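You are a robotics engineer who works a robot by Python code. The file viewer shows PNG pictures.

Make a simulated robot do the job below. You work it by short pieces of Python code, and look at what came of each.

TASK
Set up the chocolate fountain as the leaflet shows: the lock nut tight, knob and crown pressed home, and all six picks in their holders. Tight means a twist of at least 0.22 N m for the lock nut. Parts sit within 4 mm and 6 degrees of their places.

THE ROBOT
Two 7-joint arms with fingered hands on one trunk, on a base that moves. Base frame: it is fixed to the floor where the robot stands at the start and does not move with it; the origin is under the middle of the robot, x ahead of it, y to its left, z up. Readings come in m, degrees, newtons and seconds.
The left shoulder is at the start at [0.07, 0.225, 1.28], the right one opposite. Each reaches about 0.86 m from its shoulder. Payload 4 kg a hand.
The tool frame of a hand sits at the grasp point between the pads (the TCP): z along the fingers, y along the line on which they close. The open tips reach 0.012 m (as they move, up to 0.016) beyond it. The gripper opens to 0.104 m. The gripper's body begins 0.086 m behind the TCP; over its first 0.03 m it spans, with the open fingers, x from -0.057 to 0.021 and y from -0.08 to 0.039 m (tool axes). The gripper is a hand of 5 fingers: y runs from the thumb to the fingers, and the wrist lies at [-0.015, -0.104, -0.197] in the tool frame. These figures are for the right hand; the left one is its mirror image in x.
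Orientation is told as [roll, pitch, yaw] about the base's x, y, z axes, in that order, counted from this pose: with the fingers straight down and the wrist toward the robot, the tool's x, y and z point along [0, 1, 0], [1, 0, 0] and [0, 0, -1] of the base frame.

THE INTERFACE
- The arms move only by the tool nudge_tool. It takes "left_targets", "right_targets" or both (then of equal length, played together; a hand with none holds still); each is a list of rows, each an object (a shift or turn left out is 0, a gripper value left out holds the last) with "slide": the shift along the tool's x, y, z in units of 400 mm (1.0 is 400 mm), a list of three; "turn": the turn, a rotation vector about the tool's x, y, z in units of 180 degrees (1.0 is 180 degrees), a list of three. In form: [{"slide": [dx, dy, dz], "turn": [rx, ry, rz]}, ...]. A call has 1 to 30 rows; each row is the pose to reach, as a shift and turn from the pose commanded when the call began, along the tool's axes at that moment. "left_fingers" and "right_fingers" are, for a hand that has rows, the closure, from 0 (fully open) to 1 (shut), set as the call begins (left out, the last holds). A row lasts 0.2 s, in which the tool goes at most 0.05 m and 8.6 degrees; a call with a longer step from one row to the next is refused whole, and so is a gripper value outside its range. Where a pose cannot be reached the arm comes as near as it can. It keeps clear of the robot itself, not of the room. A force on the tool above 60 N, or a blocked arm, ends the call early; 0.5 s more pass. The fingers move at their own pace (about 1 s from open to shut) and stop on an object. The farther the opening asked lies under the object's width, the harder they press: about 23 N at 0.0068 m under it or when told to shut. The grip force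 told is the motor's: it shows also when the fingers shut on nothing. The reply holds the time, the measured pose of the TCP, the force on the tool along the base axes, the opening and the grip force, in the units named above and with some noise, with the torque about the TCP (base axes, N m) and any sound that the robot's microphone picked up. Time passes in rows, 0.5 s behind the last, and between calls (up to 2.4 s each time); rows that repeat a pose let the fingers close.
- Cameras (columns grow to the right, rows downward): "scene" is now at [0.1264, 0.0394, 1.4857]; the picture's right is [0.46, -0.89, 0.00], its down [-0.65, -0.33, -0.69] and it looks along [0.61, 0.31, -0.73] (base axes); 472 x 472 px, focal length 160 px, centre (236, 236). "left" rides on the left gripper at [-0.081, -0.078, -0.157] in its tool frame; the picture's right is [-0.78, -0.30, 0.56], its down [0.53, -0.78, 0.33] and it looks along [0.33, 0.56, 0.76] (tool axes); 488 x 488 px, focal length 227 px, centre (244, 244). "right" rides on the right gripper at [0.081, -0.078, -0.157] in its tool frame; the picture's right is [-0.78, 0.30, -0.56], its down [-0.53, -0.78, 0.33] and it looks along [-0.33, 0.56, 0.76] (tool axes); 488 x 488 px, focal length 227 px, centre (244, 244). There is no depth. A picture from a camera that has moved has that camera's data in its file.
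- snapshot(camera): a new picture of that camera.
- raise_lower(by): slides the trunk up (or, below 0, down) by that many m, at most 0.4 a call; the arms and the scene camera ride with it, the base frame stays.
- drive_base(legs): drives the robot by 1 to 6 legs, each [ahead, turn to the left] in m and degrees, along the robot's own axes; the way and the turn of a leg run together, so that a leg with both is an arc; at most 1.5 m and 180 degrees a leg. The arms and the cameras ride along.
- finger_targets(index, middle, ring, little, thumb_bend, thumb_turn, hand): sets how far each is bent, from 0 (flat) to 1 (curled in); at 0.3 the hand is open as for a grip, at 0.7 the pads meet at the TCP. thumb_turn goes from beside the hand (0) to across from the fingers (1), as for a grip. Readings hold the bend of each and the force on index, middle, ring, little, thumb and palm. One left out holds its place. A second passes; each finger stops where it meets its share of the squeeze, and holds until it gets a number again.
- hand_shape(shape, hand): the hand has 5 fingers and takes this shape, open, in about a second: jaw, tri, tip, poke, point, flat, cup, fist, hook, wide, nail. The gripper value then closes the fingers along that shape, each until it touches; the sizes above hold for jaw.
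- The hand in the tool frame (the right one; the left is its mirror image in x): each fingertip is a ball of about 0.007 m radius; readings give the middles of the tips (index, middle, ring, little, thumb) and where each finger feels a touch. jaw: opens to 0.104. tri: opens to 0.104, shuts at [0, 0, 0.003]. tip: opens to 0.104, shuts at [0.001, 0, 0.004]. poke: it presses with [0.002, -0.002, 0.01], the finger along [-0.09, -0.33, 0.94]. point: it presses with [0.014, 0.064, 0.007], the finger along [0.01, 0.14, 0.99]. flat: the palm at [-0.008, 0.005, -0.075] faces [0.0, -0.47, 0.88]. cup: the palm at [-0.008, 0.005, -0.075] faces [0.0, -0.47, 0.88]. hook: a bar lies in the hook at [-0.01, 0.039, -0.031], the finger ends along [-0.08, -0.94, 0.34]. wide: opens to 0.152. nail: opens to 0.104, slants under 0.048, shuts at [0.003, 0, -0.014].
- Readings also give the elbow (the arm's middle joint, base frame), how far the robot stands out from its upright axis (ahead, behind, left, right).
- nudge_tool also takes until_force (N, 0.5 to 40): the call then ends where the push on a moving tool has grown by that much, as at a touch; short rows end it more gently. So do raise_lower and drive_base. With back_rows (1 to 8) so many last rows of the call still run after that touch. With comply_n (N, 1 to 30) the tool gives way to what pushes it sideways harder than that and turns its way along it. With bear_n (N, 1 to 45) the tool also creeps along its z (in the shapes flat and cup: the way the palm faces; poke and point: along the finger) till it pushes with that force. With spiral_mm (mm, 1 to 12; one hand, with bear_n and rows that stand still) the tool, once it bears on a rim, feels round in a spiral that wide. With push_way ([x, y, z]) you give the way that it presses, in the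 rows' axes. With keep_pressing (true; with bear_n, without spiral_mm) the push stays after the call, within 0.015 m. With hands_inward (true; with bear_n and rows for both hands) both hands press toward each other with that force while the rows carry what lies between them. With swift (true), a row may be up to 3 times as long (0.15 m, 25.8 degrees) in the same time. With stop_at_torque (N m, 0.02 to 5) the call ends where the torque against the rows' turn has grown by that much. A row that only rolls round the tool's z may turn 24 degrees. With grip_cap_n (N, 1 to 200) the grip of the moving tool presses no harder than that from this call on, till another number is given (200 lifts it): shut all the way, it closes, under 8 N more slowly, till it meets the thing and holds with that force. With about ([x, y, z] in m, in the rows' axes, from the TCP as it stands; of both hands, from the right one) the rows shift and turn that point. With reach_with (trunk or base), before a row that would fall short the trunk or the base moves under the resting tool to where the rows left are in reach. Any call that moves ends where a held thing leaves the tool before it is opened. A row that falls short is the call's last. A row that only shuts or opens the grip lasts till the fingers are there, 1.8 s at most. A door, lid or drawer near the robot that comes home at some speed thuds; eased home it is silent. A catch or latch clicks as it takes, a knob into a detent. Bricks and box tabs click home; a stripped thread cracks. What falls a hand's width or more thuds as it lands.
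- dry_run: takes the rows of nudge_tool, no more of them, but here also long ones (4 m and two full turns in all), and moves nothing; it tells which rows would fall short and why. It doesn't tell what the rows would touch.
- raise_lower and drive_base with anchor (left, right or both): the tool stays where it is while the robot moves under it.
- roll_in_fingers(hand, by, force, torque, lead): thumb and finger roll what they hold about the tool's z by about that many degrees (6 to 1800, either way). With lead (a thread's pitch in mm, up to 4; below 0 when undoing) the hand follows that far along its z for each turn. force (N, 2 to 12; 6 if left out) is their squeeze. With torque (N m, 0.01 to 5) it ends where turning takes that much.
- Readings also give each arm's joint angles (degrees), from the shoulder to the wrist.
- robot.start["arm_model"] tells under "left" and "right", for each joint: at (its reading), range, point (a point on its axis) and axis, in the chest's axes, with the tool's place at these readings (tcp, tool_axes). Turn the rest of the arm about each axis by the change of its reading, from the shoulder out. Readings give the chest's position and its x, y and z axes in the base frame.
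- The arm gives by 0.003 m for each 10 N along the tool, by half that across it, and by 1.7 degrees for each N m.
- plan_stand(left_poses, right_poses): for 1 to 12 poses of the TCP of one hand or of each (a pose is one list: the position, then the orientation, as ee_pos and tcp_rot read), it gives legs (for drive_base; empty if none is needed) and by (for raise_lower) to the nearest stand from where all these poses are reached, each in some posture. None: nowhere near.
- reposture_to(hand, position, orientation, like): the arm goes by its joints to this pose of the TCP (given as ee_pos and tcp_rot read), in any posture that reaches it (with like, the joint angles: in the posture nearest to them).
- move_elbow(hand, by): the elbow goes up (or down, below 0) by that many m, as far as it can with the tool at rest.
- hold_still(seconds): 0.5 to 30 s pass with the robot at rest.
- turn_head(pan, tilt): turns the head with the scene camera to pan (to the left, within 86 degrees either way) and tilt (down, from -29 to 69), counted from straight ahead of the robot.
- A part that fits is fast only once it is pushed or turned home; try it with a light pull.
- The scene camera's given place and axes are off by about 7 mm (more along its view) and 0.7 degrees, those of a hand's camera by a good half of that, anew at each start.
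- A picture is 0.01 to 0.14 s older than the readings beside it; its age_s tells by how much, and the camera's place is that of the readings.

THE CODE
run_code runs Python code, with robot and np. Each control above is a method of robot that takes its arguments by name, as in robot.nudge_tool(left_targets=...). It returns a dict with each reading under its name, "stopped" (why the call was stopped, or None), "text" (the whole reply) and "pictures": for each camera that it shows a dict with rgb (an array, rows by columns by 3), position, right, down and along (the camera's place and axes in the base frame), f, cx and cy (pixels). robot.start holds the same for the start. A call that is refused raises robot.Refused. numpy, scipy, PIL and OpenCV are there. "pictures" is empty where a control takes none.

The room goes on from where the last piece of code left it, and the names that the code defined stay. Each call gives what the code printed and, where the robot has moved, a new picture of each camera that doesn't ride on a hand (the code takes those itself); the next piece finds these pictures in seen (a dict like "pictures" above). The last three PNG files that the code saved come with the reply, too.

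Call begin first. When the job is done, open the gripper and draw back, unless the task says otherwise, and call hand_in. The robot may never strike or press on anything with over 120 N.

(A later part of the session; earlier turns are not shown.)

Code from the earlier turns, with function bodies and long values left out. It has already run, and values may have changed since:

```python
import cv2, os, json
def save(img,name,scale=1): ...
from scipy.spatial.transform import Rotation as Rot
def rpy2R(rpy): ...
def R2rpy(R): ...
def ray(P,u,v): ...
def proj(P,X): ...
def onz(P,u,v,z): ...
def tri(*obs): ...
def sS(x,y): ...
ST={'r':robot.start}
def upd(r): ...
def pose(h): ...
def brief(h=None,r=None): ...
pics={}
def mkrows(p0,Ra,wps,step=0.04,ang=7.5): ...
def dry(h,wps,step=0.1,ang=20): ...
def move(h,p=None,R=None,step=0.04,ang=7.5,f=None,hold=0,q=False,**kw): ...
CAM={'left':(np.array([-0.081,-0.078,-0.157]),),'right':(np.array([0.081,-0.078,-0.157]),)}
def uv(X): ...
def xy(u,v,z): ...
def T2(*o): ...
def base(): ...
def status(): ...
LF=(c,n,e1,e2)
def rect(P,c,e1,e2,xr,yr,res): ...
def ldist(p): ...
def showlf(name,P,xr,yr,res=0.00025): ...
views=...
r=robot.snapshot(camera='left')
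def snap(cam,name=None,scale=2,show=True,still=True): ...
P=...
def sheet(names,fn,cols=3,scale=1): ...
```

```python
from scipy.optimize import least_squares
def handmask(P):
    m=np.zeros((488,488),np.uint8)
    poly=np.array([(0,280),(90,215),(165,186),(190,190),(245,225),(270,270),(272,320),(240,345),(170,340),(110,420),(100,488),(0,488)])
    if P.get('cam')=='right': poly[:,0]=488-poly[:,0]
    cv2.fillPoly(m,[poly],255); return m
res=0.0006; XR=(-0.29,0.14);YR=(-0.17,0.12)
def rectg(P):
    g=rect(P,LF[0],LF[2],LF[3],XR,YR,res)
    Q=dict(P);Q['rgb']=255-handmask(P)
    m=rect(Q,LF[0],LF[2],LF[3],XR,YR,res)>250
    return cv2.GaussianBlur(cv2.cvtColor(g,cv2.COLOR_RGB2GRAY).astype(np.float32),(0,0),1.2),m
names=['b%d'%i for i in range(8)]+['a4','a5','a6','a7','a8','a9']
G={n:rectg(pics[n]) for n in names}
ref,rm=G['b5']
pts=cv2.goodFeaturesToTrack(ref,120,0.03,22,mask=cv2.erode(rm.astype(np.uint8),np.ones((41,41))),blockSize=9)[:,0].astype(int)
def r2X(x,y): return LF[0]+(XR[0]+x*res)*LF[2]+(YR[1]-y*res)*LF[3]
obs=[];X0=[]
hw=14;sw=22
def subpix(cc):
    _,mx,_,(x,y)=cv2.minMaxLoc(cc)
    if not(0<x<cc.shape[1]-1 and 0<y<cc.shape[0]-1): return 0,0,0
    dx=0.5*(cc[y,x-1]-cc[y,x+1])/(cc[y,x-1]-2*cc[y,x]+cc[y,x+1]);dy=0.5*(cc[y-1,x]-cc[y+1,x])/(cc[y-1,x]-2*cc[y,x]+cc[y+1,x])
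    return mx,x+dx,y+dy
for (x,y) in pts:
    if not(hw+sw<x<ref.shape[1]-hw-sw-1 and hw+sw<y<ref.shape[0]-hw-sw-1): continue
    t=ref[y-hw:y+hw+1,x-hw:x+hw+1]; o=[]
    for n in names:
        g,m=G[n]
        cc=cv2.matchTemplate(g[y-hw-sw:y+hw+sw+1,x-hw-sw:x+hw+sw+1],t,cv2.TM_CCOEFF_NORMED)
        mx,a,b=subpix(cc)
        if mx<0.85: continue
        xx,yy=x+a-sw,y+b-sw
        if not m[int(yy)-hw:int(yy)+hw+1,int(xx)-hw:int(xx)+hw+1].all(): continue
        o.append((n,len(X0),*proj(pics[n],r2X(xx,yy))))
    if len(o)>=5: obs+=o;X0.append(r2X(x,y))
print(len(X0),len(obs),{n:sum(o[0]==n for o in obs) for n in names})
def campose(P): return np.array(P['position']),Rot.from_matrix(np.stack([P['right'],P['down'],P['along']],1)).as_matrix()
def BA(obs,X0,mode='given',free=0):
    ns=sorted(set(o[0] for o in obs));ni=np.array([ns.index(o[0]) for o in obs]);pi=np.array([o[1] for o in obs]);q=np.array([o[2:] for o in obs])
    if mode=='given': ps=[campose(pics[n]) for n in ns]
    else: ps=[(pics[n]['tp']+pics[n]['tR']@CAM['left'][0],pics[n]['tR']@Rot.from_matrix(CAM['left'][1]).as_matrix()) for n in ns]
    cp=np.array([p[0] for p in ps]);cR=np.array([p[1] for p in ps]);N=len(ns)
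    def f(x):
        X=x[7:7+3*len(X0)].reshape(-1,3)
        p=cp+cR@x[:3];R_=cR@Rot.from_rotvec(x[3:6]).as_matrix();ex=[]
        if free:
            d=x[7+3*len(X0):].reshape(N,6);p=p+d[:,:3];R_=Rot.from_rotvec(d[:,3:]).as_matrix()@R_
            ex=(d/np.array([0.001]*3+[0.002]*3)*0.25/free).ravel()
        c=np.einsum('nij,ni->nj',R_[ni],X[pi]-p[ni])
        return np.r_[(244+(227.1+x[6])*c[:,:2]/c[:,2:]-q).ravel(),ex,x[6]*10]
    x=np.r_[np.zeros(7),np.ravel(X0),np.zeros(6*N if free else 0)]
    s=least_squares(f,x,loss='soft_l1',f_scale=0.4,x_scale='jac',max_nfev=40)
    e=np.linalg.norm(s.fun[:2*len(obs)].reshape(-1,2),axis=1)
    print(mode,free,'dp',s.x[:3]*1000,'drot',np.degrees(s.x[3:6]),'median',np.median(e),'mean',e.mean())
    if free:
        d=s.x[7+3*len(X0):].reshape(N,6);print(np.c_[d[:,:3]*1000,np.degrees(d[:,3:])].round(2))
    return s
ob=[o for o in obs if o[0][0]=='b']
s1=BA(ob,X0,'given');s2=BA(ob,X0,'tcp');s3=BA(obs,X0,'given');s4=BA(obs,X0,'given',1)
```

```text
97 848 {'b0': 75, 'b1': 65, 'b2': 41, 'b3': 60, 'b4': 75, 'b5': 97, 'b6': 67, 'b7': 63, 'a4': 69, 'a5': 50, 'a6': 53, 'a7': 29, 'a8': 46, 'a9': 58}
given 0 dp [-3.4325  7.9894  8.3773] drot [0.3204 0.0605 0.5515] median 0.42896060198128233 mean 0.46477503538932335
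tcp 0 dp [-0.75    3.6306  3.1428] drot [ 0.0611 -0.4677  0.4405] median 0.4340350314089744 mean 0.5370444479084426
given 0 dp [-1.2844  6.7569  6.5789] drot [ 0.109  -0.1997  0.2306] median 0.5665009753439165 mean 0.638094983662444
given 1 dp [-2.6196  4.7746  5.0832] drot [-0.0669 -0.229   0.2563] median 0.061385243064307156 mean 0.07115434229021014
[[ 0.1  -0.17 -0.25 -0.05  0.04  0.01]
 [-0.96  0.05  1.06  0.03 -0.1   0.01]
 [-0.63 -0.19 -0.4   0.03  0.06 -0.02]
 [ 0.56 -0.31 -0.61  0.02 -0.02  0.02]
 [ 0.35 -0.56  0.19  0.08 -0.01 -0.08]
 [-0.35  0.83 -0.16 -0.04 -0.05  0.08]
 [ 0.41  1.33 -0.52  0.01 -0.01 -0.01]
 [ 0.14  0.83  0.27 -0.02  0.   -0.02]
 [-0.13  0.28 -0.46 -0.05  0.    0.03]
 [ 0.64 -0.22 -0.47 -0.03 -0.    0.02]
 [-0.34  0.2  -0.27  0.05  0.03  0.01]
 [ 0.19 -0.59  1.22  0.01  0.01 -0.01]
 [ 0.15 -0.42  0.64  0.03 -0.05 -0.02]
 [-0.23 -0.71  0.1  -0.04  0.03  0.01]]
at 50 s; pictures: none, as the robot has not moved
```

```python
def BA(obs,X0,mode='given',sp=0.0007,sr=0.0008,sq=0.1,cam='left',show=True):
    from scipy.sparse import lil_matrix
    ns=sorted(set(o[0] for o in obs));ni=np.array([ns.index(o[0]) for o in obs]);pi=np.array([o[1] for o in obs]);q=np.array([o[2:] for o in obs])
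    if mode=='given': ps=[campose(pics[n]) for n in ns]
    else: ps=[(pics[n]['tp']+pics[n]['tR']@NOM[cam][0],pics[n]['tR']@NOM[cam][1]) for n in ns]
    cp=np.array([p[0] for p in ps]);cR=np.array([p[1] for p in ps]);N=len(ns);M=len(X0)
    def f(x):
        X=x[6:6+3*M].reshape(-1,3)
        p=cp+cR@x[:3];R_=cR@Rot.from_rotvec(x[3:6]).as_matrix()
        d=x[6+3*M:].reshape(N,6);p=p+d[:,:3];R_=Rot.from_rotvec(d[:,3:]).as_matrix()@R_
        c=np.einsum('nij,ni->nj',R_[ni],X[pi]-p[ni])
        e=((244+227.1*c[:,:2]/c[:,2:]-q)/sq).ravel(); e=e/(1+(e/2.5)**2)**0.25
        return np.r_[e,(d/np.array([sp]*3+[sr]*3)).ravel(),x[:3]/0.003,x[3:6]/0.006]
    x=np.r_[np.zeros(6),np.ravel(X0),np.zeros(6*N)]
    s=least_squares(f,x,x_scale='jac',max_nfev=30)
    sd=np.sqrt(np.diag(np.linalg.pinv(s.jac.T@s.jac))[:6])
    print(mode,'dp',s.x[:3]*1000,'+-',sd[:3]*1000,'drot',np.degrees(s.x[3:6]),'+-',np.degrees(sd[3:]),'cost',s.cost)
    d=s.x[6+3*M:].reshape(N,6)
    if show: print(np.c_[d[:,:3]*1000,np.degrees(d[:,3:])].round(2))
    s.ns=ns;s.X=s.x[6:6+3*M].reshape(-1,3);s.d=d
    return s
bs=[pics['b%d'%i] for i in range(8)]
NOM={'left':(np.array([-0.081,-0.078,-0.157]),Rot.from_matrix([P['tR'].T@campose(P)[1] for P in bs]).mean().as_matrix())}
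print(NOM)
s1=BA(ob,X0,'given');s2=BA(ob,X0,'tcp',0.001,0.002);s3=BA(obs,X0,'given')
print([ (pics[n]['age_s']) for n in names])
```

```text
{'left': (array([-0.081, -0.078, -0.157]), array([[-0.7759,  0.5348,  0.3345],
       [-0.2957, -0.7768,  0.5559],
       [ 0.5572,  0.3324,  0.7609]]))}
given dp [-2.7979  4.0599  5.6198] +- [0.8369 0.7655 1.2003] drot [-0.1035 -0.2123  0.3221] +- [0.0597 0.0649 0.0763] cost 129.75923689194408
[[-0.08  1.11 -0.62  0.02 -0.02 -0.01]
 [ 0.09  0.69  0.41 -0.03  0.   -0.03]
 [-0.12 -0.14 -0.53 -0.03 -0.    0.01]
 [ 0.4  -0.72 -0.61 -0.01 -0.    0.02]
 [-0.21  0.47 -0.39  0.03  0.    0.01]
 [ 0.4  -0.37  1.33  0.01  0.01 -0.01]
 [ 0.03 -0.26  0.53  0.01 -0.02  0.01]
 [-0.51 -0.78 -0.12  0.    0.02  0.  ]]
tcp dp [-2.3192  1.9459  3.7802] +- [1.1354 1.0577 1.5941] drot [-0.0647 -0.2063  0.2054] +- [0.116  0.1171 0.1307] cost 123.26996571342231
[[ 0.9  -0.   -0.6   0.03  0.11  0.04]
 [ 0.44 -0.23  0.45  0.05 -0.12 -0.06]
 [ 0.05  0.14 -0.53 -0.1   0.12 -0.  ]
 [-1.04 -0.18 -0.27 -0.02 -0.    0.08]
 [-0.11  0.15  0.8  -0.   -0.    0.03]
 [-1.    0.76  0.3   0.02 -0.01 -0.02]
 [ 0.61 -0.44 -0.56  0.02 -0.07 -0.03]
 [ 0.16 -0.19  0.41 -0.   -0.06 -0.  ]]
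given dp [-2.7871  4.4302  4.6307] +- [0.7827 0.6552 0.9316] drot [-0.0781 -0.2031  0.2611] +- [0.0492 0.0493 0.0591] cost 309.1998532645702
[[ 0.18 -0.14 -0.28 -0.04  0.03  0.01]
 [-0.88  0.07  0.97  0.03 -0.1   0.01]
 [-0.66 -0.23 -0.5   0.03  0.05 -0.03]
 [ 0.53 -0.49 -0.75  0.03 -0.01  0.03]
 [ 0.45 -0.63  0.16  0.08  0.   -0.07]
 [-0.41  0.74 -0.21 -0.05 -0.05  0.07]
 [ 0.36  1.34 -0.56  0.   -0.01 -0.01]
 [ 0.14  0.92  0.26 -0.03  0.01 -0.03]
 [-0.2   0.38 -0.59 -0.05 -0.    0.02]
 [ 0.55 -0.28 -0.46 -0.02  0.01  0.02]
 [-0.31  0.4  -0.3   0.04  0.01  0.01]
 [ 0.32 -0.61  1.41  0.01  0.03 -0.  ]
 [ 0.31 -0.56  0.78  0.03 -0.03 -0.01]
 [-0.37 -0.9   0.09 -0.04  0.04  0.  ]]
[0.023, 0.024, 0.022, 0.049, 0.024, 0.033, 0.042, 0.035, 0.034, 0.025, 0.048, 0.039, 0.05, 0.053]
at 50 s; pictures: none, as the robot has not moved
```

```python
_campose0=campose
def campose(P):
    p,Rm=np.array(P['position']),Rot.from_matrix(np.stack([P['right'],P['down'],P['along']],1)).as_matrix()
    if 'tp' in P and P['cam'] in NOM:
        p=0.5*p+0.5*(P['tp']+Rm@NOM[P['cam']][1].T@NOM[P['cam']][0])
    return p,Rm
s=BA(obs,X0,'given',0.0005,0.0007)
DEL={'left':(s.x[:3].copy(),Rot.from_rotvec(s.x[3:6]).as_matrix())}
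def cal(P,d=None):
    if isinstance(P,str): P=pics[P]
    if P.get('calib'): return P
    cam=P.get('cam','left')
    p,Rm=campose(P)
    if cam in DEL: p,Rm=p+Rm@DEL[cam][0],Rm@DEL[cam][1]
    if d is not None: p=p+d[:3];Rm=Rot.from_rotvec(d[3:]).as_matrix()@Rm
    Q=dict(P);Q.update(position=p,right=Rm[:,0],down=Rm[:,1],along=Rm[:,2],calib=True);return Q
C={n:cal(n,d) for n,d in zip(s.ns,s.d)}
LFX=s.X.copy()
def MOUNT(h): return NOM[h][0]+NOM[h][1]@DEL[h][0],NOM[h][1]@DEL[h][1]
print(MOUNT('left'))
def toolcam(P):
    p,Rm=MOUNT(P['cam']);Q=dict(P);Q.update(position=p,right=Rm[:,0],down=Rm[:,1],along=Rm[:,2],calib=True);return Q
def crop(P,c,half=40,sc=6,marks=(),curves=(),grid=True,gamma=1.0):
    x0,y0=int(round(c[0]-half)),int(round(c[1]-half))
    im=cv2.copyMakeBorder(np.ascontiguousarray(P['rgb']),300,300,300,300,cv2.BORDER_CONSTANT)[y0+300:y0+300+2*half,x0+300:x0+300+2*half]
    if gamma!=1: im=(255*(im/255.)**gamma).astype(np.uint8)
    im=cv2.resize(im,None,fx=sc,fy=sc,interpolation=cv2.INTER_CUBIC)
    tf=lambda q:((np.asarray(q)-[x0,y0])*sc-0.5)
    for q in marks:
        a=tf(q);cv2.drawMarker(im,(int(round(a[0])),int(round(a[1]))),(0,255,0),cv2.MARKER_CROSS,9,1)
    for cu in curves:
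        for a in tf(cu): cv2.circle(im,(int(round(a[0]*16)),int(round(a[1]*16))),14,(0,255,255),-1,cv2.LINE_AA,4)
    if grid:
        st=10 if half<=50 else 20
        for x in range((x0//st+1)*st,x0+2*half,st):
            cv2.line(im,(int((x-x0)*sc),0),(int((x-x0)*sc),6),(0,0,255),1);cv2.putText(im,str(x),(int((x-x0)*sc)-12,18),0,0.38,(0,0,255),1)
        for y in range((y0//st+1)*st,y0+2*half,st):
            cv2.line(im,(0,int((y-y0)*sc)),(6,int((y-y0)*sc)),(0,0,255),1);cv2.putText(im,str(y),(8,int((y-y0)*sc)+4),0,0.38,(0,0,255),1)
    return im
def tile(ims,fn,cols=3):
    ims=list(ims)
    while len(ims)%cols: ims.append(ims[0]*0)
    save(np.vstack([np.hstack(ims[i:i+cols]) for i in range(0,len(ims),cols)]),fn)
def circ(c,r,n=36,ax=None):
    t=np.linspace(0,2*np.pi,n,endpoint=False)
    if ax is None: a,b=np.array([1.,0,0]),np.array([0,1.,0])
    else:
        ax=np.array(ax)/np.linalg.norm(ax);a=np.cross(ax,[0.3,0.9,0.1]);a/=np.linalg.norm(a);b=np.cross(ax,a)
    return np.array(c)+r*(np.cos(t)[:,None]*a+np.sin(t)[:,None]*b)
def ball(P,c,r): return proj(P,circ(c,r,24,np.array(c)-P['position']))
Pt=toolcam(pics['b2'])
tile([crop(Pt,(245,275),45,8,curves=[ball(Pt,t,0.007) for t in Pt['tips'][[0,1,4]]])],'t.png',1)
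def T(*o,pr=True):
    X,e=tri(*[(C[n] if n in C else cal(n),a,b) for n,a,b in o])
    if pr: print(X,'uv',uv(X),e)
    return X
shaft=T(('a6',452/2,918/2),('a7',542/2,857/2),('a9',311/2,831/2),('b2',1333-976,262),('b3',317,749-488),('b1',779-488,228))
pin=T(('b0',295,416),('b1',832-488,336),('b2',1335-976,399),('b3',335,823-488),('b4',843-488,791-488),('b5',1247-976,824-488),('b6',258,1384-976))
tile([crop(C[n],proj(C[n],shaft),30,8,marks=[proj(C[n],shaft)]) for n in ['a6','a7','a9','b1','b2','b3']],'t2.png')
```

```text
given dp [-2.5113  3.6733  4.5529] +- [0.5839 0.4899 0.6996] drot [-0.0774 -0.2088  0.2908] +- [0.0412 0.0429 0.0498] cost 314.8619900143413
[[ 0.25  0.1  -0.16 -0.04  0.03  0.01]
 [-0.69  0.22  1.09  0.03 -0.09  0.02]
 [-0.57 -0.07 -0.35  0.03  0.05 -0.03]
 [ 0.62 -0.62 -0.49  0.03 -0.01  0.02]
 [ 0.58 -0.54  0.23  0.07  0.   -0.07]
 [-0.32  0.86 -0.06 -0.04 -0.04  0.07]
 [ 0.48  0.62 -0.62  0.   -0.01 -0.01]
 [ 0.42  0.27  0.32 -0.03 -0.   -0.03]
 [-0.16  0.22 -0.55 -0.04 -0.    0.02]
 [-0.03 -0.18 -0.48 -0.02  0.02  0.02]
 [-0.48  0.06  0.2   0.03 -0.    0.  ]
 [-0.46 -0.07  0.7   0.01  0.03  0.01]
 [ 0.39 -0.49  0.06  0.02 -0.01 -0.01]
 [-0.01 -0.38  0.11 -0.03  0.03  0.  ]]
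(array([-0.0756, -0.0776, -0.1537]), array([[-0.772 ,  0.5383,  0.3381],
       [-0.2977, -0.7761,  0.556 ],
       [ 0.5617,  0.3286,  0.7593]]))
[0.5491 0.71   0.9697] uv [0.6796 0.5863 0.9697] [0.0002, 0.0011, 0.0022, 0.0024, 0.0019, 0.0009]
[0.4439 0.6929 0.8872] uv [0.5731 0.5905 0.8872] [0.0003, 0.0004, 0.0005, 0.001, 0.0, 0.0, 0.0003]
at 50 s; pictures: t.png, t2.png
```

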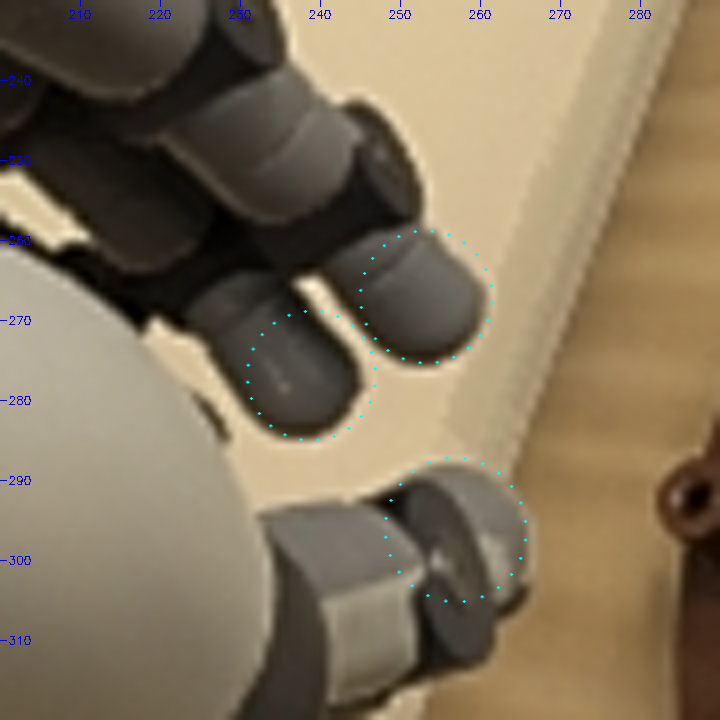

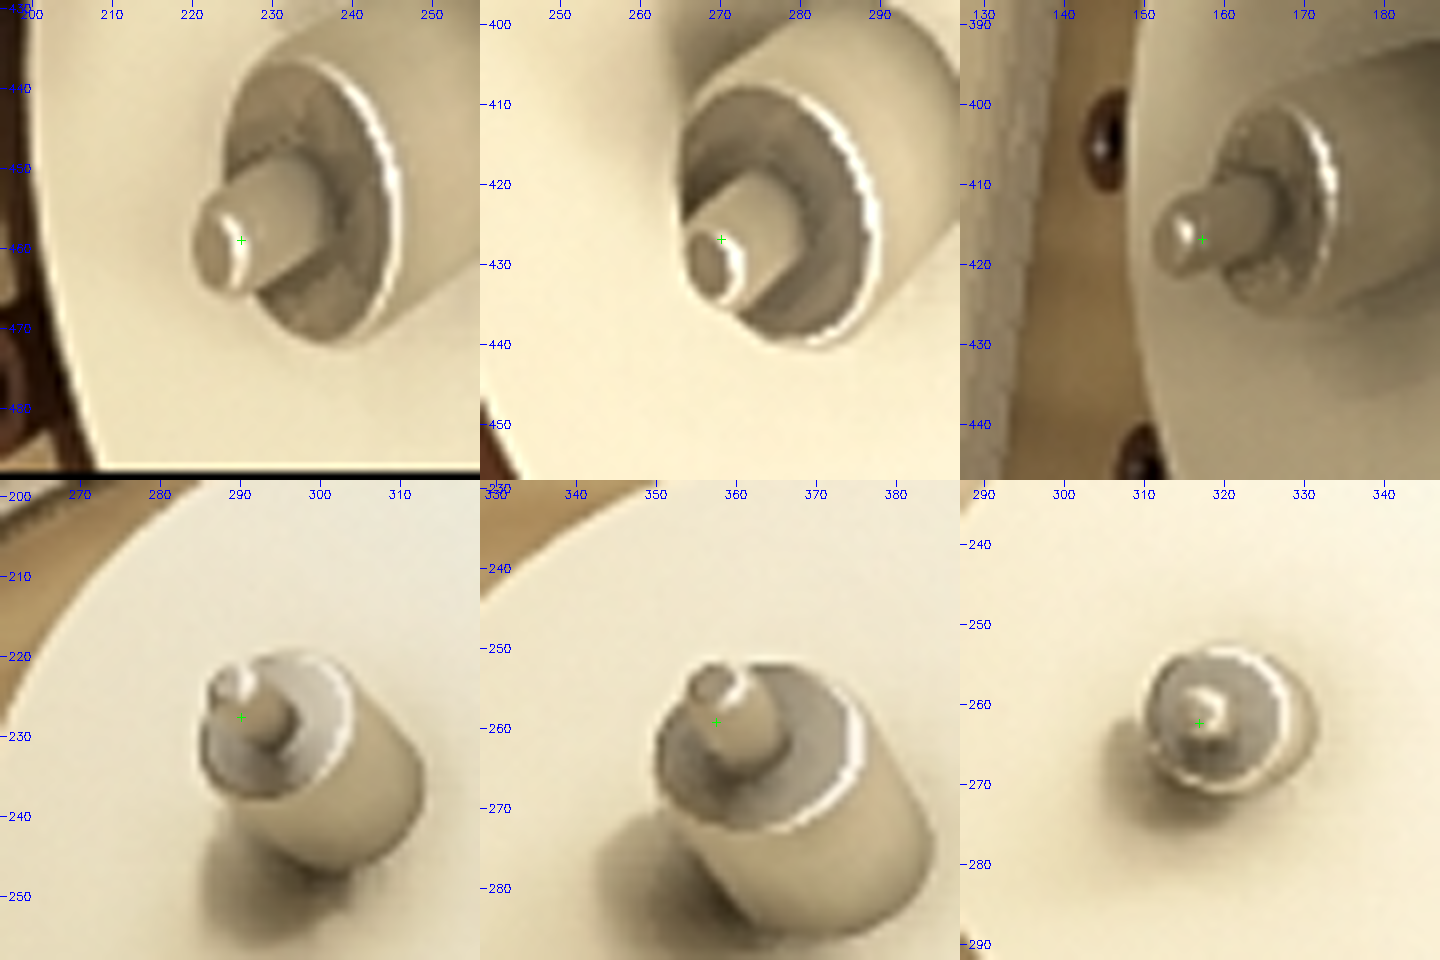

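```python
from scipy.ndimage import map_coordinates, gaussian_filter
def getP(n):
    if not isinstance(n,str): return n
    return C[n] if n in C else cal(n)
def fitc(ns,c,r,w=(3,2,1.5),fix=(),arc=None,n=48,pr=True,mask=True,minstr=4):
    # horizontal circle fitted to colour edges; arc: 'near'/'far' half only
    x=np.r_[c,r].astype(float);Ps=[getP(k) for k in ns]
    t=np.linspace(0,2*np.pi,n,endpoint=False);cs=np.c_[np.cos(t),np.sin(t),0*t]
    for ww in w:
        data=[]
        for P in Ps:
            im=P['rgb'].astype(float);hm=handmask(P)
            q=proj(P,x[:3]+x[3]*cs);q2=proj(P,x[:3]+x[3]*np.c_[np.cos(t+.01),np.sin(t+.01),0*t]);tg=q2-q;tg/=np.linalg.norm(tg,axis=1)[:,None];nn=np.c_[tg[:,1],-tg[:,0]]
            s=np.arange(-ww-0.5,ww+0.51,0.25)
            pr_=0
            for off in (-0.7,0,0.7):
                pp=q[:,None]+off*tg[:,None]+s[None,:,None]*nn[:,None]
                pr_=pr_+np.stack([map_coordinates(im[...,k],[pp[...,1]-.5,pp[...,0]-.5],order=1,mode='nearest') for k in range(3)],-1)/3
            g=np.linalg.norm(pr_[:,4:]-pr_[:,:-4],axis=-1);ss=s[2:-2]
            k=g.argmax(1);ok=(k>0)&(k<len(ss)-1)&(g.max(1)>minstr)&(q>2).all(1)&(q<485).all(1)
            if mask: ok&=hm[np.clip(q[:,1],0,487).astype(int),np.clip(q[:,0],0,487).astype(int)]==0
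            if arc:
                d=(P['position']-x[:3])[:2];d/=np.linalg.norm(d);dd=cs[:,:2]@d
                ok&=(dd>-0.15) if arc=='near' else (dd<0.15)
            data.append((P,ok,q+ss[k][:,None]*nn,nn))
        free=[i for i in range(4) if i not in fix]
        def f(y):
            z=x.copy();z[free]=y
            return np.concatenate([((proj(P,z[:3]+z[3]*cs)-e)*nn).sum(1)[ok] for P,ok,e,nn in data])
        s_=least_squares(f,x[free],loss='cauchy',f_scale=0.4,x_scale=1e-3);x[free]=s_.x
    if pr: print('c',x[:3],'uv',uv(x[:3])[:2],'r %.4f'%x[3],'n',len(s_.fun),'med %.2f'%np.median(abs(s_.fun)))
    return x[:3],x[3]
def showc(ns,cs,fn,half=40,sc=6,cols=3,ctr=None,**k):
    ctr=cs[0][0] if ctr is None else ctr
    tile([crop(getP(n),proj(getP(n),ctr),half,sc,curves=[proj(getP(n),circ(c,r)) for c,r in cs],**k) for n in ns],fn,cols)
shaft=T(('a6',223,460),('a7',268.3,430.2),('a9',153.8,416.3),('b1',288.6,223.2),('b2',356.8,254.5),('b3',317,260.5))
bt=T(('a6',235,454.5),('a7',277.3,424.3),('a9',167,413.3),('b1',294.5,228.7),('b2',363,262.5),('b3',319.3,262))
vs=['a6','a7','a9','b1','b2','b3']
boss=fitc(vs,bt,0.011)
bb=fitc(vs,boss[0]-[0,0,0.024],0.011,arc='near',w=(4,3,2))
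hs=fitc(vs+['b0','b4'],bb[0],0.056,w=(6,4,2))
sh=fitc(vs,shaft-[0,0,0.001],0.0035,arc='far',w=(1.5,1))
showc(vs,[boss,bb,sh,(boss[0],sh[1])],'t2.png',30,8)
showc(vs,[hs],'t3.png',120,2)
```

```text
[0.5511 0.709  0.9757] uv [0.6813 0.5849 0.9757] [0.0001, 0.0008, 0.0007, 0.0003, 0.0005, 0.0003]
[0.5505 0.7082 0.9614] uv [0.6806 0.5842 0.9614] [0.0001, 0.0002, 0.0008, 0.0004, 0.0004, 0.0005]
c [0.5504 0.7092 0.9619] uv [0.6808 0.5852] r 0.0105 n 272 med 0.26
c [0.5507 0.7087 0.9351] uv [0.681  0.5847] r 0.0119 n 147 med 0.23
c [0.5506 0.7085 0.9353] uv [0.6808 0.5845] r 0.0640 n 272 med 0.23
c [0.5507 0.709  0.9745] uv [0.681  0.5849] r 0.0036 n 132 med 0.18
at 50 s; pictures: t2.png, t3.png
```

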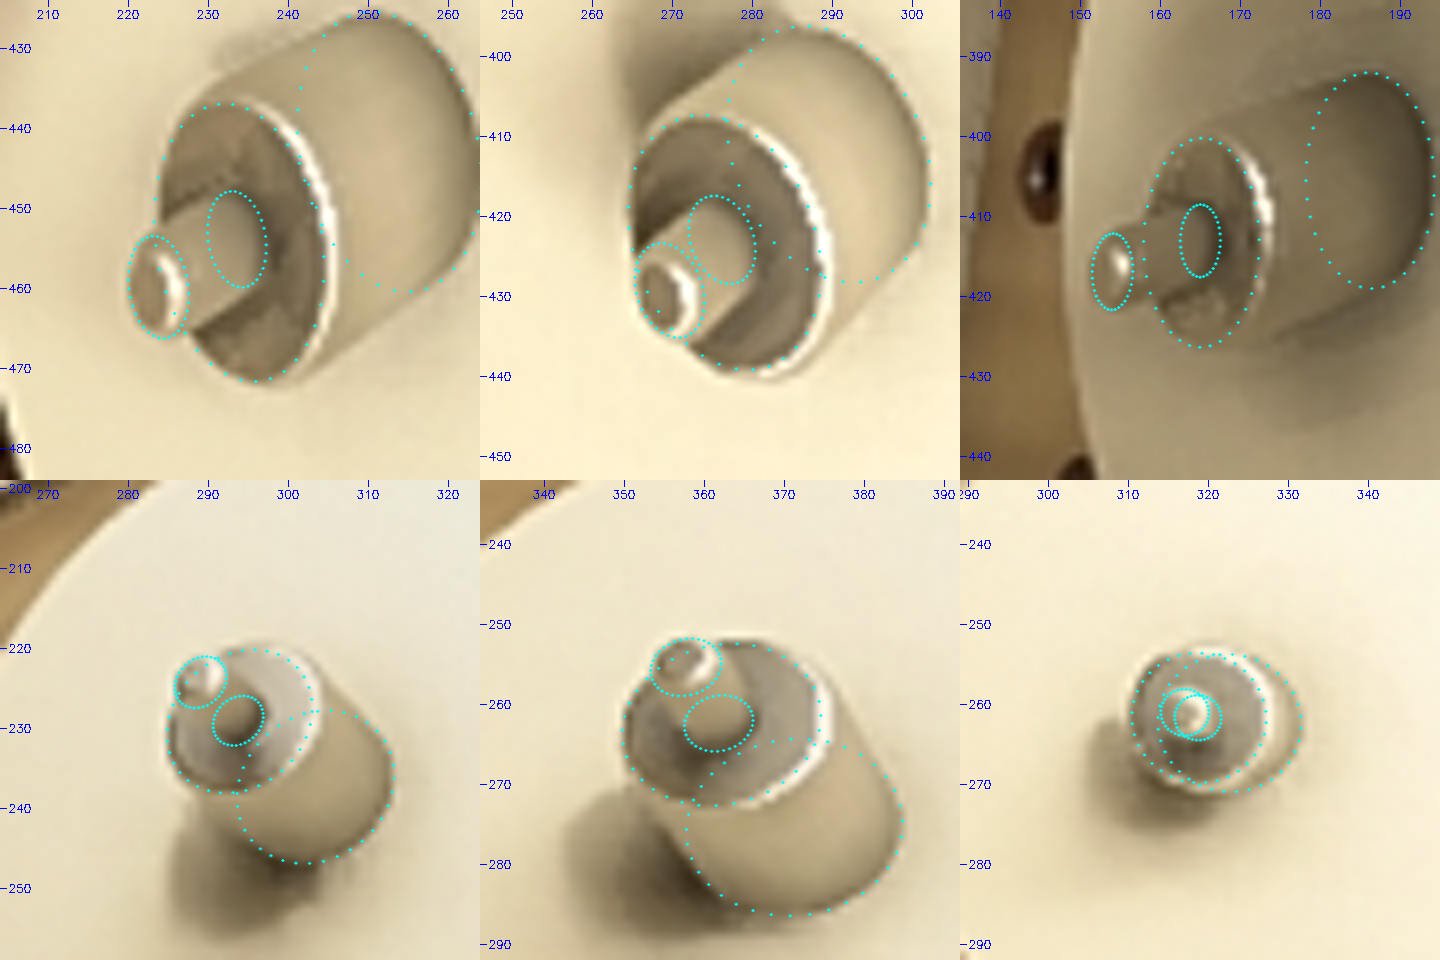

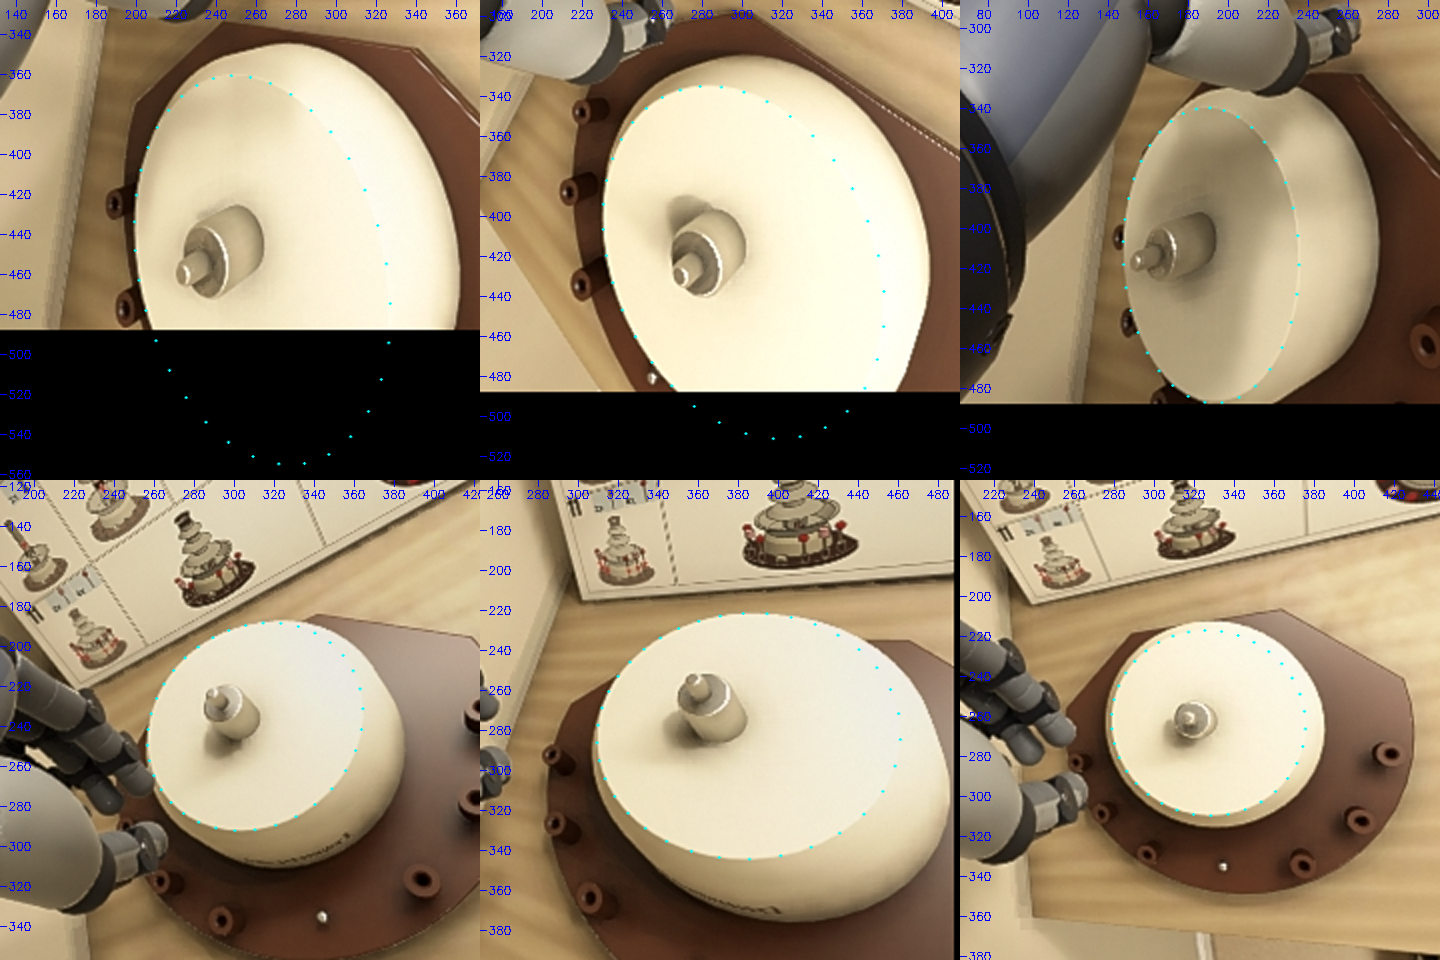

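```python
AX=np.array([0.5506,0.7087,0.])
hp=[(260,262),(271,287),(293,309),(376,314),(404,290),(418,256)]
HOLD=[]
vs=['b0','b1','b2','b3','b4','b5','b6','a7']
for (a,b) in [(263,283),(274,309),(297,330),(374,334),(403,312),(418,279)]:
    pass
z0=T(('b3',374.5,334.5),('b0',339,425),('b1',882-488,318),('b2',1406-976,425))
for (a,b) in [(262,283),(274,309),(296,330),(374.5,334.5),(403,312),(418.5,279)]:
    X=onz(C['b3'],a,b,z0[2]); c,r=fitc(vs,X,0.003,w=(3,2,1.2),n=16); HOLD.append(c); print('   rad',np.linalg.norm((c-AX)[:2]),'ang',np.degrees(np.arctan2(*(c-AX)[[1,0]])))
tile([crop(C[n],proj(C[n],c),20,6,curves=[proj(C[n],circ(c,0.003,12)),proj(C[n],circ(c,0.007,20))],gamma=0.6) for n in ['b0','b3','b4'] for c in HOLD],'t2.png',6)
tile([crop(C[n],proj(C[n],pin),15,12,marks=[proj(C[n],pin)],gamma=0.6) for n in ['b0','b1','b2','b3','b4','b5','b6','a7']],'t3.png',4)
```

```text
[0.4587 0.6416 0.8988] uv [0.5775 0.5373 0.8988] [0.0006, 0.0004, 0.0005, 0.0002]
c [0.5056 0.8108 0.9014] uv [0.6571 0.6937] r 0.0037 n 34 med 0.35
   rad 0.11157543788059127 ang 113.78443973664365
c [0.4684 0.787  0.9012] uv [0.6159 0.6778] r 0.0030 n 91 med 0.11
   rad 0.1135052269694514 ang 136.3834272532766
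c [0.4434 0.7467 0.9007] uv [0.5834 0.6434] r 0.0030 n 112 med 0.19
   rad 0.11374406293198433 ang 160.45993958877204
c [0.4594 0.6406 0.9015] uv [0.5779 0.5362] r 0.0034 n 110 med 0.27
   rad 0.11381849994187868 ang -143.26531654530228
c [0.4948 0.6091 0.9009] uv [0.6063 0.4983] r 0.0035 n 92 med 0.29
   rad 0.11412779888783087 ang -119.2682210926677
c [0.5401 0.5952 0.9013] uv [0.6479 0.4755] r 0.0036 n 94 med 0.21
   rad 0.11400188436699159 ang -95.27180194104648
at 50 s; pictures: t2.png, t3.png
```

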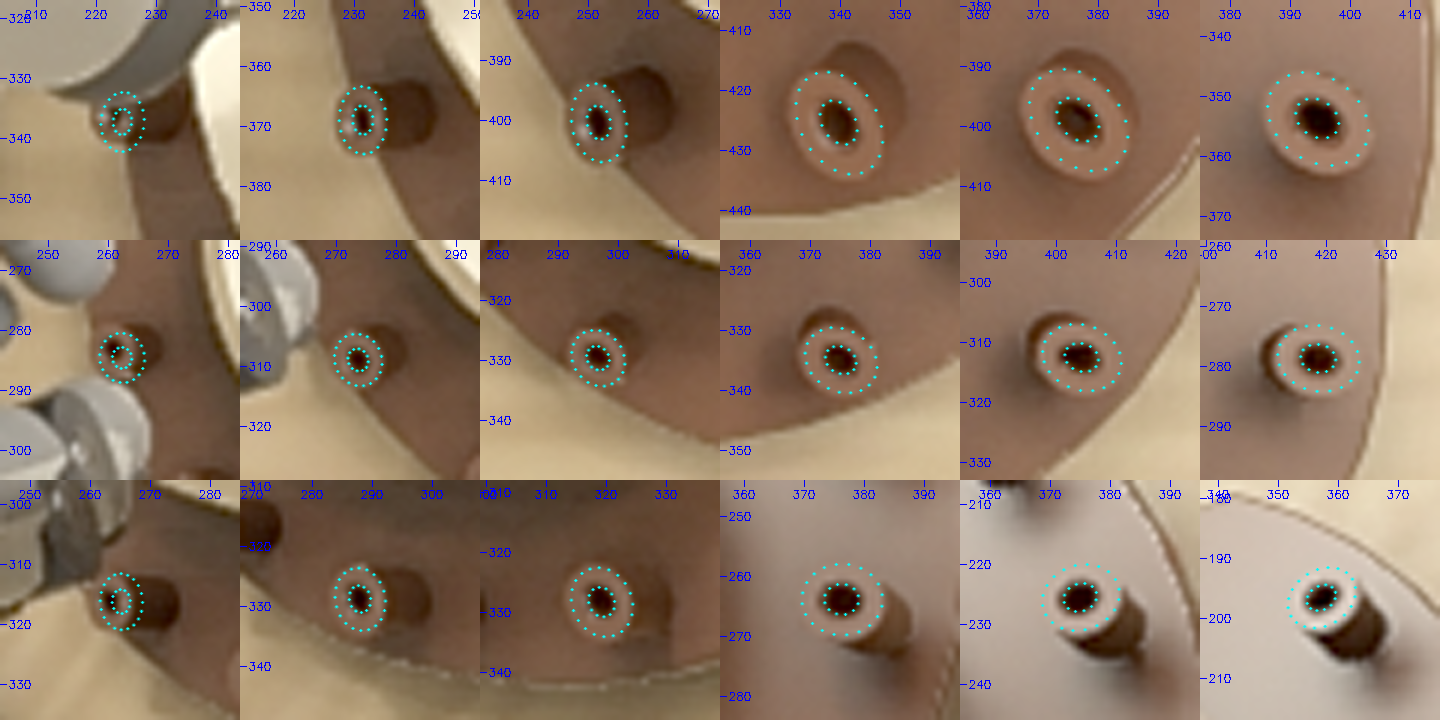

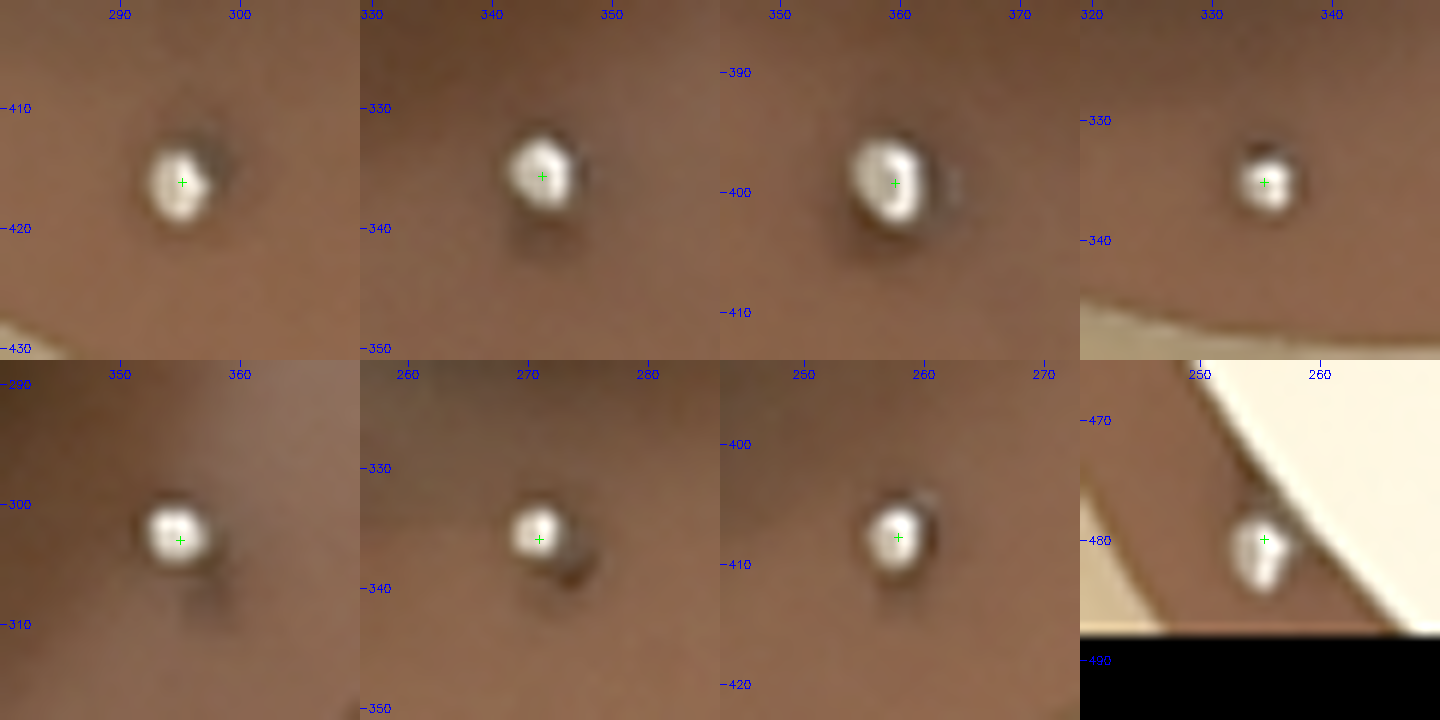

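```python
move('right',xy(0.45,-0.33,1.2),rpy2R([0,0,0]));status()
move('left',xy(0.62,0.36,1.12),rpy2R([0,0,20]),q=True)
views=[((0.70,0.28,1.06),[0,0,10]),((0.62,0.20,1.06),[0,0,10]),((0.72,0.12,1.13),[0,0,-10])]
for i,(p,rr) in enumerate(views):
    move('left',xy(*p),rpy2R(rr),q=True)
    P=snap('left','c%d'%i)
    status()
```

```text
right t 52.3 p [0.5068, -0.2322, 1.2024] rot [0.0, 0.2, 0.2] F [-0.5, 0.6, -0.5] T [0.0, -0.01, 0.03] w 0.1041 g 0.1 ff [0.0, 0.1, 0.0, 0.0, 0.0, 0.0] stop None
base uv [0.1695 0.1152] head 10.8 chest z 1.282 stop None
  left uv [0.6217 0.4494 1.0485] rot [-0.1, 0.1, 64.9] elbow [0.379  0.6331 1.215 ] q [61.1, 66.5, -64.6, 129.5, 45.0, -108.9, 106.1]
  right uv [ 0.4503 -0.3286  1.2024] rot [0.0, 0.2, 0.2] elbow [ 0.0927 -0.4015  1.2388] q [109.4, 119.7, -72.2, 138.0, 91.8, -87.9, 28.2]
base uv [0.1695 0.1152] head 10.8 chest z 1.281 stop None
  left uv [0.703  0.2809 1.0623] rot [0.0, 0.0, 10.2] elbow [0.4632 0.5696 1.1968] q [67.3, 47.9, -66.7, 118.7, 46.1, -86.0, 63.4]
  right uv [ 0.4504 -0.3294  1.2023] rot [0.0, 0.2, 0.1] elbow [ 0.0907 -0.4058  1.2376] q [109.4, 119.4, -71.9, 137.9, 91.9, -88.2, 28.4]
base uv [0.1695 0.1152] head 10.8 chest z 1.2806 stop None
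  left uv [0.6199 0.2029 1.0601] rot [-0.2, -0.2, 9.8] elbow [0.5024 0.5193 1.1796] q [67.3, 37.1, -71.3, 131.5, 41.2, -101.3, 80.0]
  right uv [ 0.4503 -0.3294  1.2024] rot [0.0, 0.2, 0.1] elbow [ 0.0941 -0.4046  1.2373] q [109.4, 119.4, -71.8, 137.8, 92.0, -88.2, 28.4]
base uv [0.1695 0.1152] head 10.8 chest z 1.2815 stop None
  left uv [0.7184 0.1182 1.1287] rot [0.1, 0.3, -9.8] elbow [0.5481 0.4529 1.2255] q [78.2, 23.6, -67.6, 104.2, 53.4, -87.6, 51.9]
  right uv [ 0.4502 -0.3294  1.2024] rot [0.0, 0.2, 0.1] elbow [ 0.0933 -0.4084  1.2402] q [109.4, 119.5, -72.0, 137.9, 91.9, -88.1, 28.4]
at 60 s; pictures: scene, c0.png, c1.png, c2.png
```

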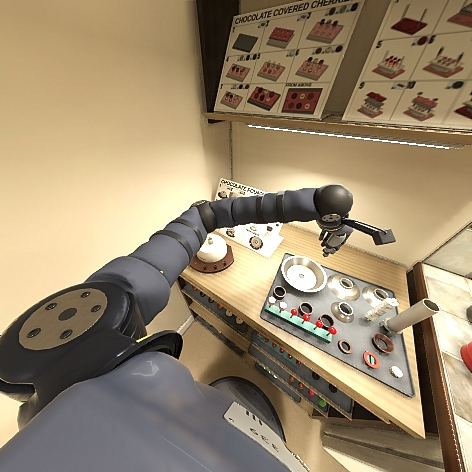

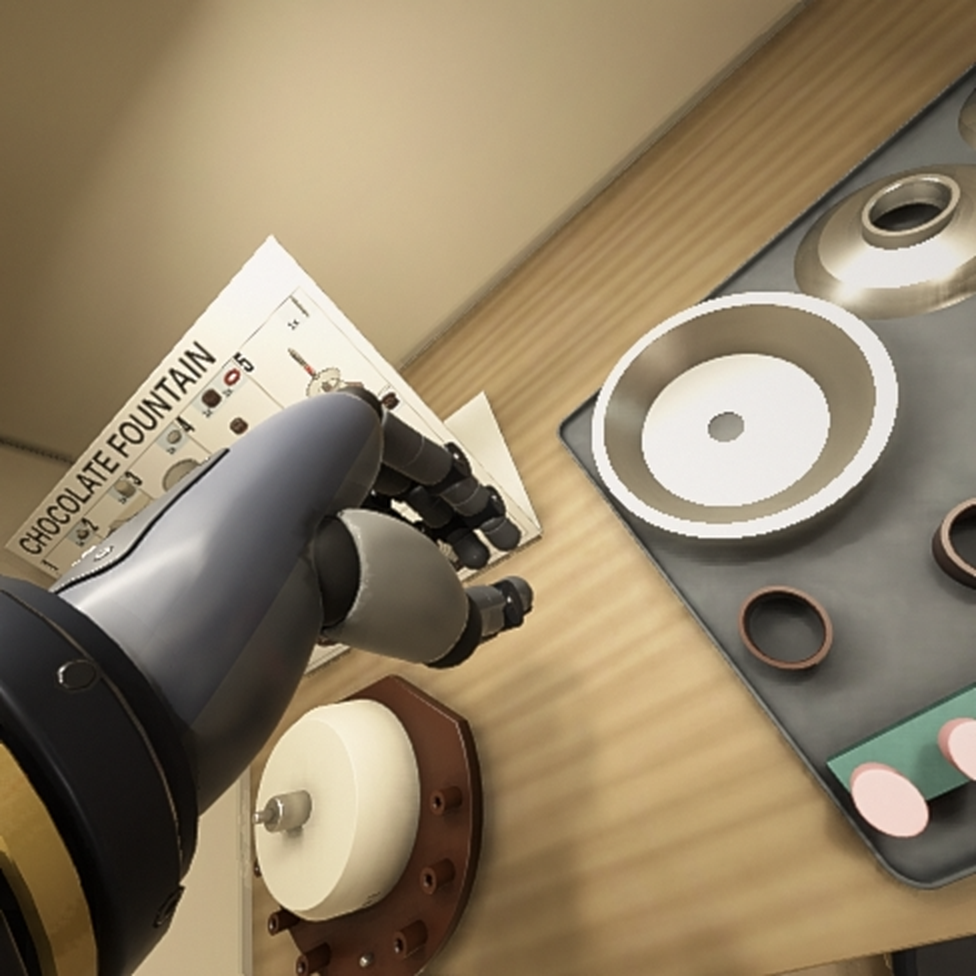

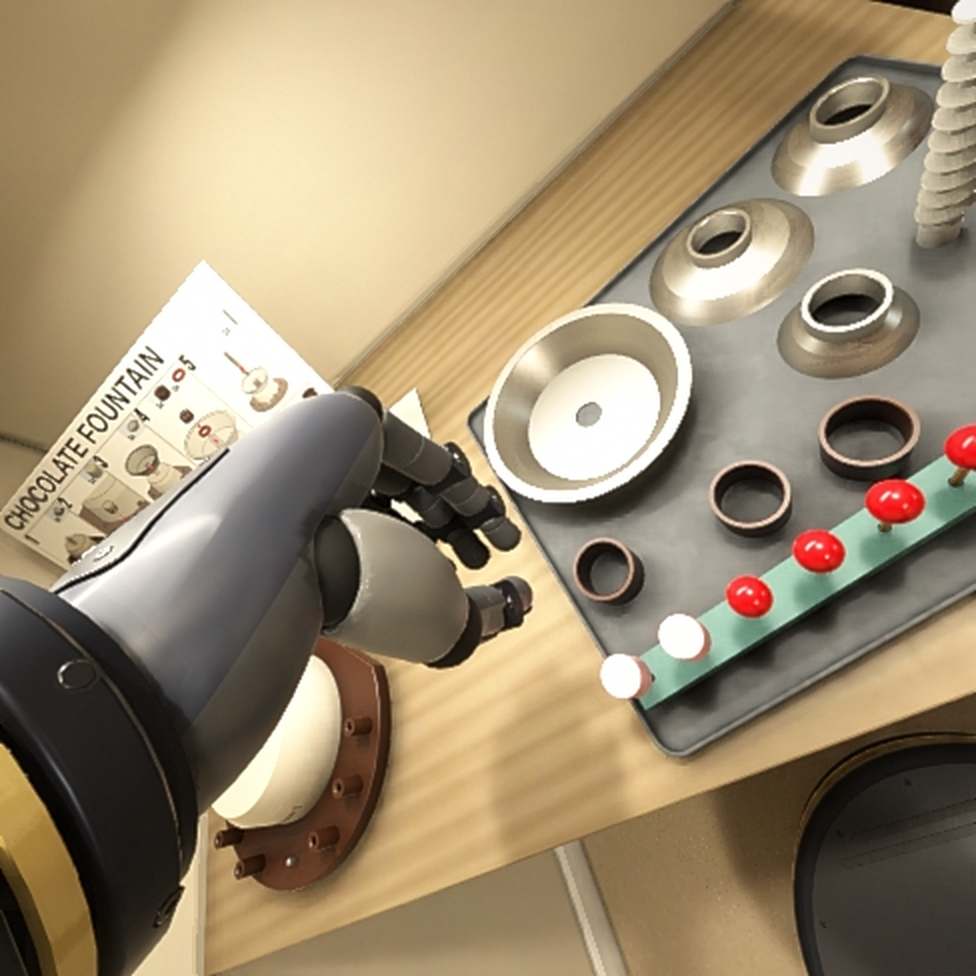

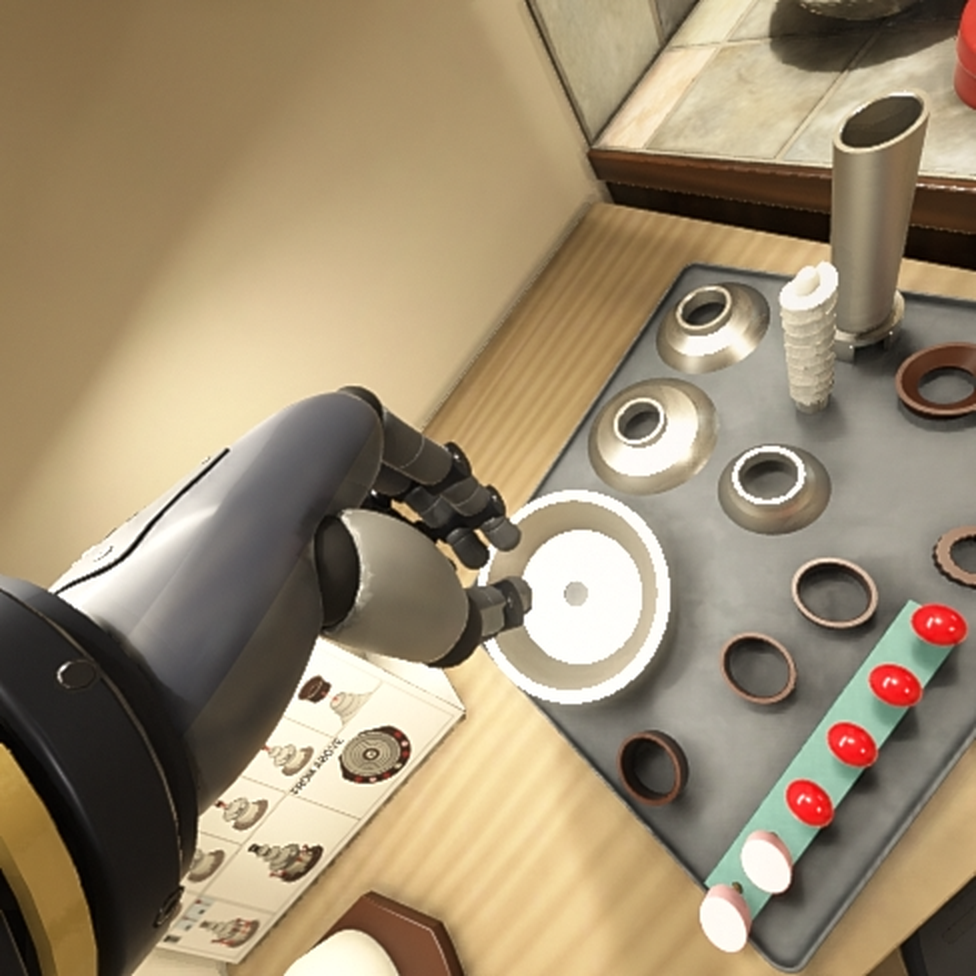

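```python
HOLD=[AX+[0.114*np.cos(a),0.114*np.sin(a),0.9012] for a in np.radians(188.6+np.array([-76,-52,-28,28,52,76]))]
views=[((0.72,-0.0,1.13),[0,0,-25]),((0.62,-0.03,1.10),[0,0,-25]),((0.58,-0.06,1.02),[0,0,-35])]
for i,(p,rr) in enumerate(views):
    dry('left',[(xy(*p),rpy2R(rr))])
    move('left',xy(*p),rpy2R(rr),q=True)
    P=snap('left','c%d'%(i+3))
    status()
```

```text
every row is in reach
left fingertips at the last pose, as now bent (base frame): [[0.713, 0.132, 1.126], [0.72, 0.148, 1.126], [0.728, 0.162, 1.13], [0.737, 0.175, 1.142], [0.693, 0.148, 1.127]]
base uv [0.1695 0.1152] head 10.8 chest z 1.2815 stop None
  left uv [0.7177 0.0001 1.1292] rot [0.2, -0.1, -25.3] elbow [0.5667 0.3595 1.2272] q [79.7, 7.3, -69.2, 89.5, 54.5, -80.7, 40.1]
  right uv [ 0.4503 -0.3296  1.2023] rot [0.1, 0.2, 0.1] elbow [ 0.0933 -0.4084  1.2402] q [109.4, 119.5, -72.0, 137.9, 91.9, -88.1, 28.4]
every row is in reach
left fingertips at the last pose, as now bent (base frame): [[0.623, 0.083, 1.097], [0.63, 0.099, 1.097], [0.638, 0.113, 1.101], [0.647, 0.126, 1.113], [0.603, 0.099, 1.098]]
base uv [0.1695 0.1152] head 10.8 chest z 1.2805 stop None
  left uv [ 0.6195 -0.0309  1.0967] rot [-0.1, 0.3, -24.8] elbow [0.5641 0.342  1.2088] q [76.1, 4.1, -74.3, 104.1, 48.1, -87.7, 56.7]
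  right uv [ 0.4499 -0.3287  1.2012] rot [0.1, 0.2, 0.1] elbow [ 0.0915 -0.4056  1.2377] q [109.3, 119.6, -72.0, 137.9, 91.8, -88.0, 28.3]
every row is in reach
left fingertips at the last pose, as now bent (base frame): [[0.589, 0.045, 1.02], [0.598, 0.059, 1.02], [0.608, 0.072, 1.024], [0.619, 0.084, 1.036], [0.572, 0.065, 1.021]]
base uv [0.1695 0.1152] head 10.8 chest z 1.2817 stop None
  left uv [ 0.5837 -0.0601  1.0223] rot [0.0, 0.0, -34.8] elbow [0.5513 0.3312 1.168 ] q [69.2, 2.5, -82.3, 104.0, 41.8, -78.0, 52.9]
  right uv [ 0.4502 -0.3288  1.2009] rot [0.0, 0.2, 0.1] elbow [ 0.0915 -0.4033  1.2408] q [109.3, 119.7, -72.3, 138.0, 91.7, -87.8, 28.3]
at 65 s; pictures: scene, c3.png, c4.png, c5.png
```

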